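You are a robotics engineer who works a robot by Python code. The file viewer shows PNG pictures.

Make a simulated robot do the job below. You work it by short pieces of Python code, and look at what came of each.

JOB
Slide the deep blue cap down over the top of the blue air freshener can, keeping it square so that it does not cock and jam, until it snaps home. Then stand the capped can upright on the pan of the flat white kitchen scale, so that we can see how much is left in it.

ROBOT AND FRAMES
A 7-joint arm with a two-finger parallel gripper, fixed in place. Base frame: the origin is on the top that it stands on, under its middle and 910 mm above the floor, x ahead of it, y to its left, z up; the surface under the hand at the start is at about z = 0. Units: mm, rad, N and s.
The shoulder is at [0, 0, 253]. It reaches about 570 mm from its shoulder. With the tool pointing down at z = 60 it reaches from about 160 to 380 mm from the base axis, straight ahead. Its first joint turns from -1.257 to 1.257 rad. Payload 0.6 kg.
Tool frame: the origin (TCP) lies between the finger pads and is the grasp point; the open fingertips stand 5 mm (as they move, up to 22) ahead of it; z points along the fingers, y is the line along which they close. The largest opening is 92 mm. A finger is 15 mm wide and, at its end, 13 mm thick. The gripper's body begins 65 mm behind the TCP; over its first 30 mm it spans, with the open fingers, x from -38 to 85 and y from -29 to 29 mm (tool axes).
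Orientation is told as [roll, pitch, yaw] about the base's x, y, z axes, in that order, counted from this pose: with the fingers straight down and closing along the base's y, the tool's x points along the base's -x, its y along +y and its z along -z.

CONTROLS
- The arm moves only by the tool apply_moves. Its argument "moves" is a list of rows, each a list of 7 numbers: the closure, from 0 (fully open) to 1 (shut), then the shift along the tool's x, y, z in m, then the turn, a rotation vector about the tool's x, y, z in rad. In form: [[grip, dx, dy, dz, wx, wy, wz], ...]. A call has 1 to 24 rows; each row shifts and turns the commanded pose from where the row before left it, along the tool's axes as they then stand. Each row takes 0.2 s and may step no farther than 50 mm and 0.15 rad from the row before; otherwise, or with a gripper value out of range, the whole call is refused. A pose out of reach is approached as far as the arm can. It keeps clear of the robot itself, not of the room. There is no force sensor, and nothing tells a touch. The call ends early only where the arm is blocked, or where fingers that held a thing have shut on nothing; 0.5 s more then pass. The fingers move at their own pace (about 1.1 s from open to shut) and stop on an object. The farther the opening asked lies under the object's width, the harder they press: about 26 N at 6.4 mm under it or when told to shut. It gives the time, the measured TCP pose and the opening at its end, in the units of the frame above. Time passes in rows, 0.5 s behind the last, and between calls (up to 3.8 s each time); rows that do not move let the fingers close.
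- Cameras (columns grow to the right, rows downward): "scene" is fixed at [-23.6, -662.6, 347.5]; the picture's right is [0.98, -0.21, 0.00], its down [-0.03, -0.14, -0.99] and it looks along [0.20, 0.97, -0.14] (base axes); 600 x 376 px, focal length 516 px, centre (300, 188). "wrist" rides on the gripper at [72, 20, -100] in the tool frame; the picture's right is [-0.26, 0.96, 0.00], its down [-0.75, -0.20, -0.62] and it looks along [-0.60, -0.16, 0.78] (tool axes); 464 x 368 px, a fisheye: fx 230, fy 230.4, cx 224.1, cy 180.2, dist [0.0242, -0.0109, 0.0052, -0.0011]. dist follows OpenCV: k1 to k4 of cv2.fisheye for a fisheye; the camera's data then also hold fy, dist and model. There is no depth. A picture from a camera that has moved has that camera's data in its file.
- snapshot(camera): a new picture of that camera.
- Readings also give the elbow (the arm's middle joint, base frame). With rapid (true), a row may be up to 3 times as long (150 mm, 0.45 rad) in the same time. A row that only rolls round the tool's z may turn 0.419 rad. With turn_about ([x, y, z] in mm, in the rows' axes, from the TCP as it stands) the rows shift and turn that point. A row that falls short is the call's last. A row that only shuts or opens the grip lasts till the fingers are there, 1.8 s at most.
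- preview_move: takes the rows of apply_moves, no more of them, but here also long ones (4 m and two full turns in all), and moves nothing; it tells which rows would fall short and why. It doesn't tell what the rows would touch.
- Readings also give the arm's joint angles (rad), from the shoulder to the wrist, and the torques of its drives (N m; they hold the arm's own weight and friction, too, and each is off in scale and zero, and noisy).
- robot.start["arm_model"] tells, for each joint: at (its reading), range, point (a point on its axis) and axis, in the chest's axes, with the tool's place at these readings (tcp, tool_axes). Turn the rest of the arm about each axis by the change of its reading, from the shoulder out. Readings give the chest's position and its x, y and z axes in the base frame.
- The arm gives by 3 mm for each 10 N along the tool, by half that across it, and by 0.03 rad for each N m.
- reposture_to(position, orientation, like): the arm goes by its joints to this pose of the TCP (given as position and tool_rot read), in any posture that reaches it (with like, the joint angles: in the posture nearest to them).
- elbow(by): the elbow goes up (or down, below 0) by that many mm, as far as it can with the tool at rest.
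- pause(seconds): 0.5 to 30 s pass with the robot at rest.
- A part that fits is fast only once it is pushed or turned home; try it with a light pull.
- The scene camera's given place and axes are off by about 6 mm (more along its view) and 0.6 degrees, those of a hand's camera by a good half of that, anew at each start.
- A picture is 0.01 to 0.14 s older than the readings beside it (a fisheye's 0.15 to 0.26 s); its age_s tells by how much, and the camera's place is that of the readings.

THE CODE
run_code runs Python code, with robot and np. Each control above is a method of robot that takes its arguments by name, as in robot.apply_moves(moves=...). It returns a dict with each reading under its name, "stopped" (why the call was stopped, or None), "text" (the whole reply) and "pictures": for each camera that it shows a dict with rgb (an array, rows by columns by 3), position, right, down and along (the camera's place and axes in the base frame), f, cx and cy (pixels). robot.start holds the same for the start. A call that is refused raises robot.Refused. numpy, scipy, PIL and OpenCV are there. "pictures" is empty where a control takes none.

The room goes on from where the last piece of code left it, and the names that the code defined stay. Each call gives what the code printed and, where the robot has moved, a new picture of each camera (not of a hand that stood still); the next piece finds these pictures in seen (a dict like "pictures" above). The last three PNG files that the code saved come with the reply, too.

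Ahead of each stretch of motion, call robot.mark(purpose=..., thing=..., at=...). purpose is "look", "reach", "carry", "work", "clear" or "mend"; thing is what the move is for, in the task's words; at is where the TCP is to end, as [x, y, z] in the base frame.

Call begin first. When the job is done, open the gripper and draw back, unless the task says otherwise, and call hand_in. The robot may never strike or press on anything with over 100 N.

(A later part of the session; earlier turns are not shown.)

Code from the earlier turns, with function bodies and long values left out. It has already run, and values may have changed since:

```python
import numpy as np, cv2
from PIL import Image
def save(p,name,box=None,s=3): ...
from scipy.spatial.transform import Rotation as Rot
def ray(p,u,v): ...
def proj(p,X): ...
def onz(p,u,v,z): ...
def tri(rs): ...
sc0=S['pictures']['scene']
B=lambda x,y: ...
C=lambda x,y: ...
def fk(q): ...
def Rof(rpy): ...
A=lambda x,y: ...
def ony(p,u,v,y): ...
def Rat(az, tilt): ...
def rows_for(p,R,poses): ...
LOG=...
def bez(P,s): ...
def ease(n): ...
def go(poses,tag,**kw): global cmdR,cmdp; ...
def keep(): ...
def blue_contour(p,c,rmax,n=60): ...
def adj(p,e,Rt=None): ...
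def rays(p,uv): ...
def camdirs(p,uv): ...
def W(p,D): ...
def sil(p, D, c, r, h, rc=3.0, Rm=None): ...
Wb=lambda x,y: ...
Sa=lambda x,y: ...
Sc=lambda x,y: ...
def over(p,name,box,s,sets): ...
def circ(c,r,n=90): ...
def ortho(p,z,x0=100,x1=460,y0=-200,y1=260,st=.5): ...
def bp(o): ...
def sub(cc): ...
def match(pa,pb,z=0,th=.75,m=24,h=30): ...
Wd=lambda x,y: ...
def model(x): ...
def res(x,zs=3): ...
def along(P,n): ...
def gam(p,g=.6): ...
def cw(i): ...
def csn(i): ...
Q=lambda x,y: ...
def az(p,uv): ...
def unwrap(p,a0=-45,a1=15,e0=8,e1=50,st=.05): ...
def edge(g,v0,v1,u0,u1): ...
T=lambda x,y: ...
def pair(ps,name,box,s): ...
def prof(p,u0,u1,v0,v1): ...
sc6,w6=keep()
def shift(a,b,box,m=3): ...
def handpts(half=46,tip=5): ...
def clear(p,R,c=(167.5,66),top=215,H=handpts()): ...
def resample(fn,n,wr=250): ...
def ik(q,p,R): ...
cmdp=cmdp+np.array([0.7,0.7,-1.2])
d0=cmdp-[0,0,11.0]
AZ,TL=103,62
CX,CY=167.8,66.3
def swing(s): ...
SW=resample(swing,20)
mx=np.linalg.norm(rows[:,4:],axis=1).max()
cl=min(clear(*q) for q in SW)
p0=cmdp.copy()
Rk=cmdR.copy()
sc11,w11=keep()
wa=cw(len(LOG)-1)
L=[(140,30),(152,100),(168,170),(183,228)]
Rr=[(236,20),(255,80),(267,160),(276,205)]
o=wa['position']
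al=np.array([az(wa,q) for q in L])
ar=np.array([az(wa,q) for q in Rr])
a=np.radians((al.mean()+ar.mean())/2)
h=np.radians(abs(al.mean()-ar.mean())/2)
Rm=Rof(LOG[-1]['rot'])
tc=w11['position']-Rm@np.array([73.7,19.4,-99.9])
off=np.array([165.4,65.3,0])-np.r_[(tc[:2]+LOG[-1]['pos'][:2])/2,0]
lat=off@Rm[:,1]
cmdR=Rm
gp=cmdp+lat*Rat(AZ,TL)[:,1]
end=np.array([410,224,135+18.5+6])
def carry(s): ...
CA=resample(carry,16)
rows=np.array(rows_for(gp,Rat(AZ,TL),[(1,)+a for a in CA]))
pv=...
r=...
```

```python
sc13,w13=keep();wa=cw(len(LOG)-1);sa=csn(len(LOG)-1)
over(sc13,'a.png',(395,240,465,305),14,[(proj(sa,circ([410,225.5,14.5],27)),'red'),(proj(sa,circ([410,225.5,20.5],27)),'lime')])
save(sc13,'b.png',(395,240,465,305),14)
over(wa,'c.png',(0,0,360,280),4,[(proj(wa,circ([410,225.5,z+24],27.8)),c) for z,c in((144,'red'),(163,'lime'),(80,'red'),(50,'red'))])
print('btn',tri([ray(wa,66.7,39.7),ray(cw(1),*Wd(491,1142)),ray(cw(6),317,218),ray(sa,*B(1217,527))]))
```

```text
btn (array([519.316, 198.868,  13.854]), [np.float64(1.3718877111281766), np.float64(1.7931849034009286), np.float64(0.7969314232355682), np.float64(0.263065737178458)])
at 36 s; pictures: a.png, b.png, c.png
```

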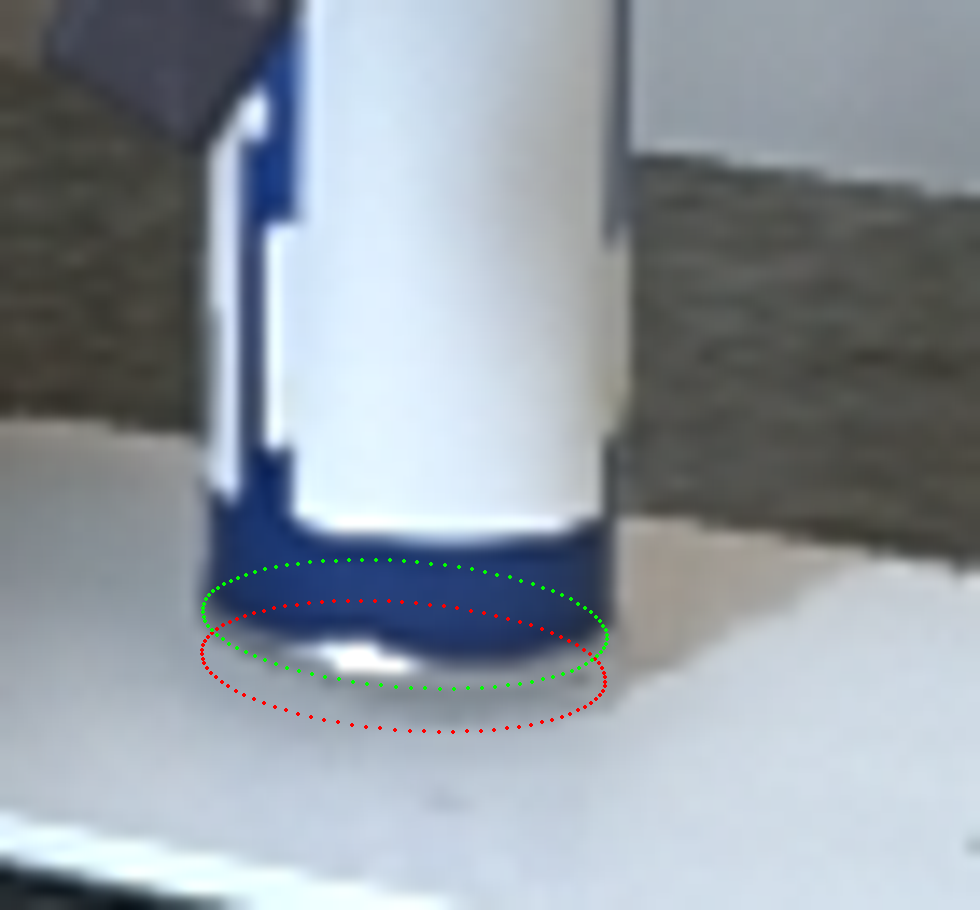

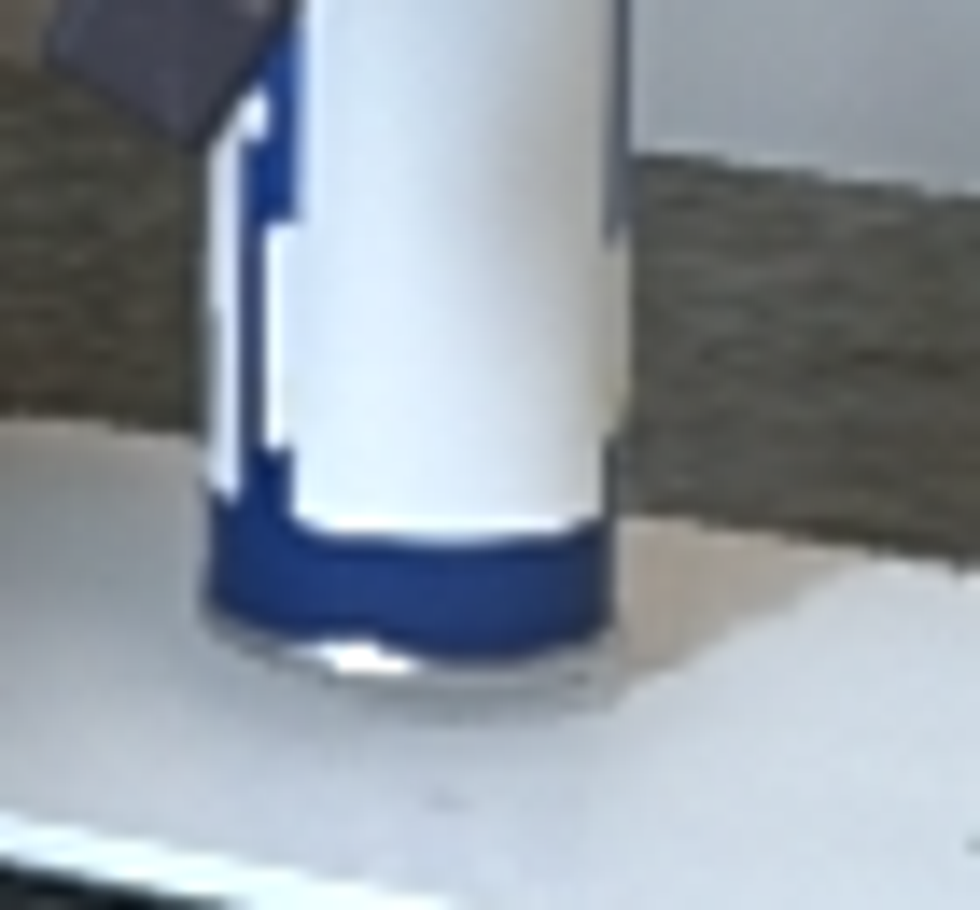

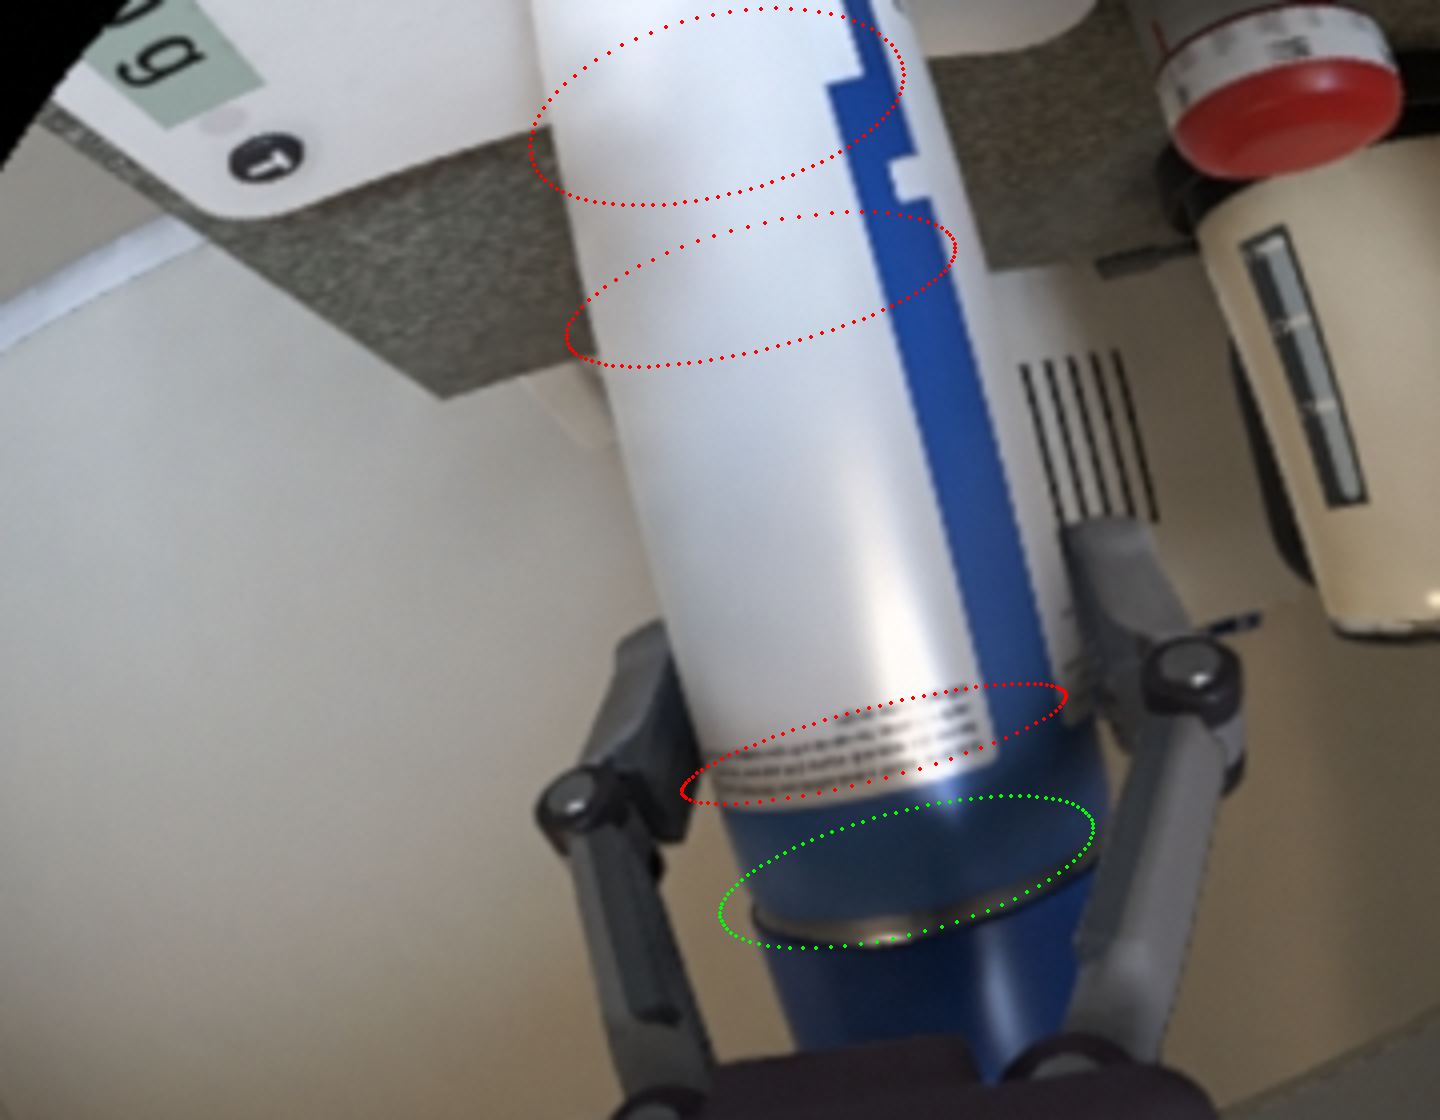

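```python
Re=Rat(62,TL);p0=cmdp.copy();dn=p0-[0,0,6.5];tq0=LOG[-1]['tq']
hd=np.array([np.cos(np.radians(62)),np.sin(np.radians(62)),0])
out=dn-125*hd+[-10,0,75]
BK=along([dn,dn-65*hd+[0,0,22],out],7)
pv=robot.preview_move(moves=rows_for(cmdp,cmdR,[(1,dn,Re)]+[(0,p,Re) for p in BK]))['text'];print(pv,min(clear(p,Re,c=(410,224.5),top=234) for p in BK))
robot.mark(purpose='carry',thing='capped can onto the pan of the kitchen scale',at=[float(v) for v in dn])
r=go([(1,bez([p0,dn],s),Re) for s in ease(4)],'setdown')
d2=r['joint torques'][1]-tq0[1];print('shoulder relief',d2)
if r['stopped'] is None and d2>1.2 and pv.startswith('every row'):
    robot.mark(purpose='clear',thing='capped can on the kitchen scale',at=[float(v) for v in out])
    r=go([(0,dn,Re)]+[(0,p,Re) for p in BK],'back')
```

```text
every row is in reach 17.443223777398167
time_s: 36.7
position: [408.0, 225.4, 153.6]
tool_rot: [0.012, -1.077, 1.074]
opening: 56.4
joint angles: [0.026, 1.141, 0.41, 1.08, -0.536, 0.271, -0.721]
joint torques: [0.15, -4.32, 1.26, -1.36, -0.63, -0.3, -0.08]
elbow: [181.5, 5.2, 312.5]
joints allow a turn about the tool's z of: [5.411, -6.109]
chest position: [-1.5, 1.2, 253.8]
chest axes: [[1.0, 0.0, 0.0], [0.0, 1.0, 0.0], [0.0, 0.0, 1.0]]
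stopped None cmd [410. 224. 153.]
shoulder relief 2.1099999999999994
time_s: 39.4
position: [340.6, 114.3, 225.9]
tool_rot: [0.012, -1.077, 1.074]
opening: 91.7
joint angles: [0.494, 0.588, 0.339, 1.716, -0.908, 0.325, -0.768]
joint torques: [0.54, -3.69, 0.82, -1.87, -0.74, -0.35, 0.05]
elbow: [111.1, -50.5, 400.8]
joints allow a turn about the tool's z of: [4.538, -2.269]
chest position: [-1.5, 1.2, 253.8]
chest axes: [[1.0, 0.0, 0.0], [0.0, 1.0, 0.0], [0.0, 0.0, 1.0]]
stopped None cmd [341.316 113.632 228.   ]
at 39 s; pictures: scene, wrist
```

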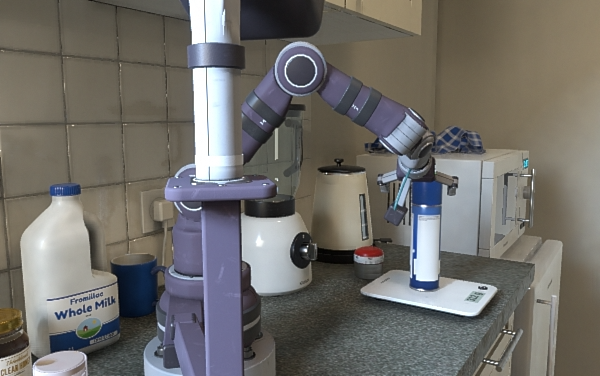

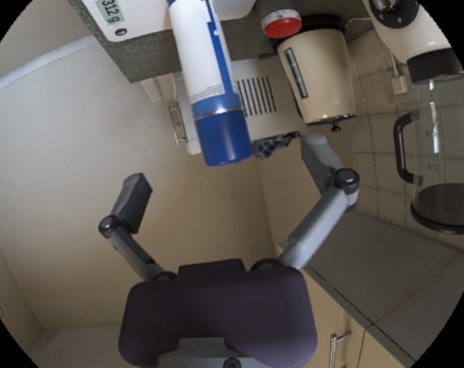

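```python
sf=robot.snapshot(camera='scene')['pictures']['scene'];wf=robot.snapshot(camera='wrist')['pictures']['wrist']
print('can still',shift(seen['scene'],sf,(410,205,442,290)))
for n,box in dict(scale=(440,298,490,318),timer=(355,245,385,275),blender=(248,215,295,290),milk=(40,290,110,340),mug=(120,255,155,310)).items(): print(n,shift(sc0,sf,box,6))
save(sf,'a.png',(350,165,510,325),6)
Image.fromarray(wf['rgb']).crop((80,0,280,175)).resize((1200,1050),Image.BICUBIC).rotate(180).save('b.png')
```

```text
can still (1.0, array([0.002, 0.001], dtype=float32))
scale (0.99, array([-0.157,  0.044], dtype=float32))
timer (0.98, array([-0.056,  0.015], dtype=float32))
blender (1.0, array([-0.004, -0.003], dtype=float32))
milk (0.99, array([-0.004, -0.001], dtype=float32))
mug (1.0, array([-0.015, -0.027], dtype=float32))
at 39 s; pictures: a.png, b.png
```

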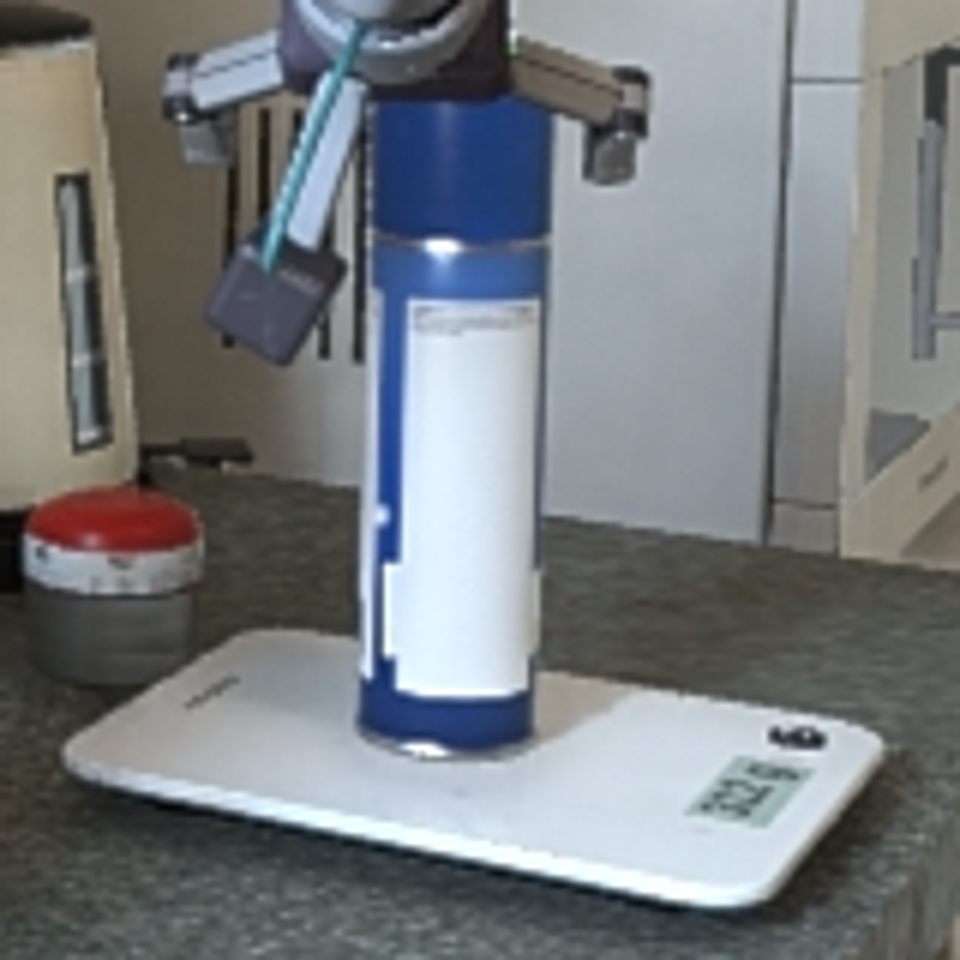

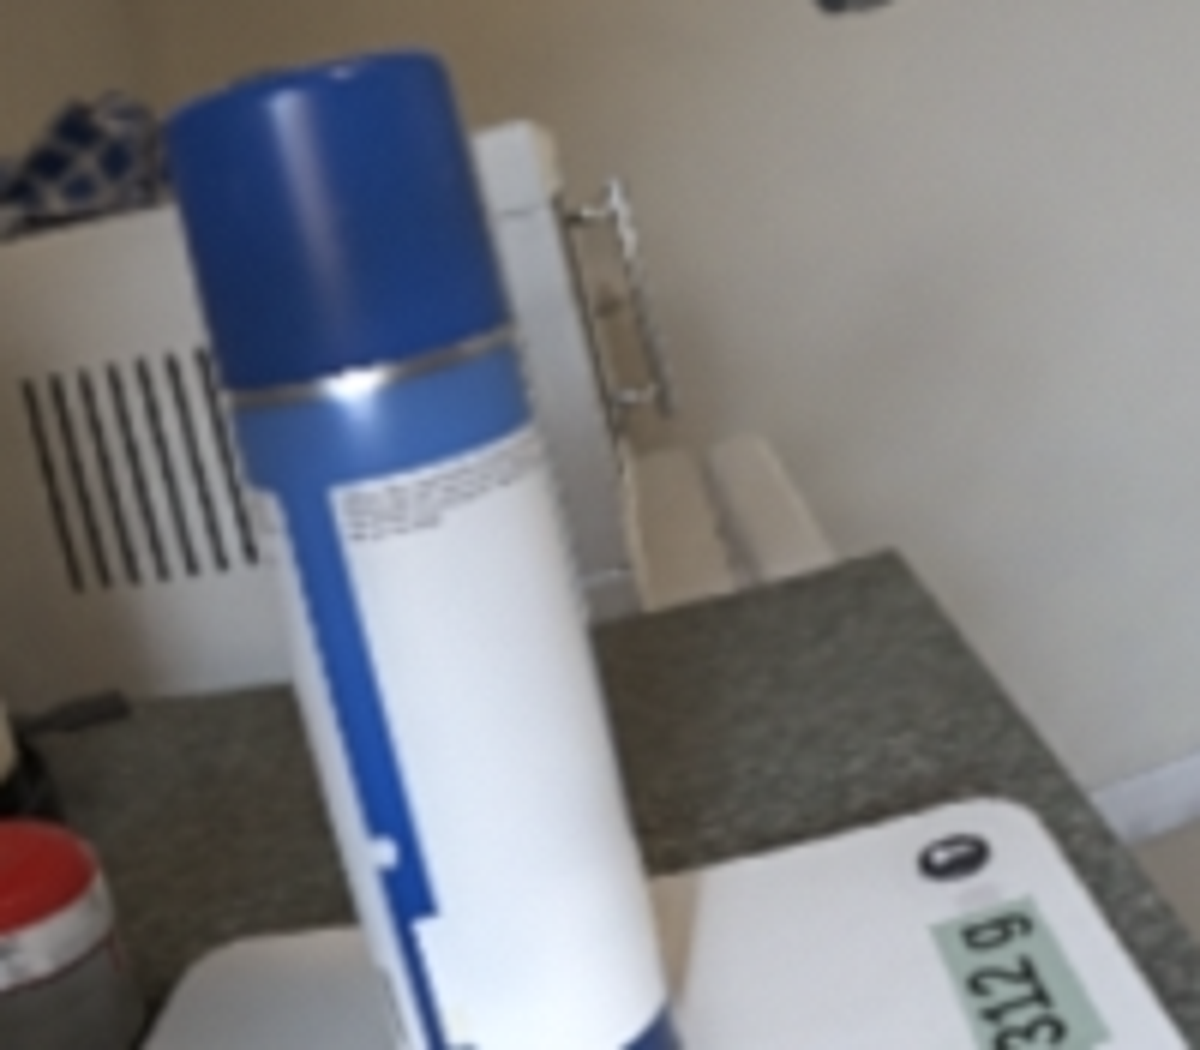

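Request:
hand_in()

```text
Handed in.
```

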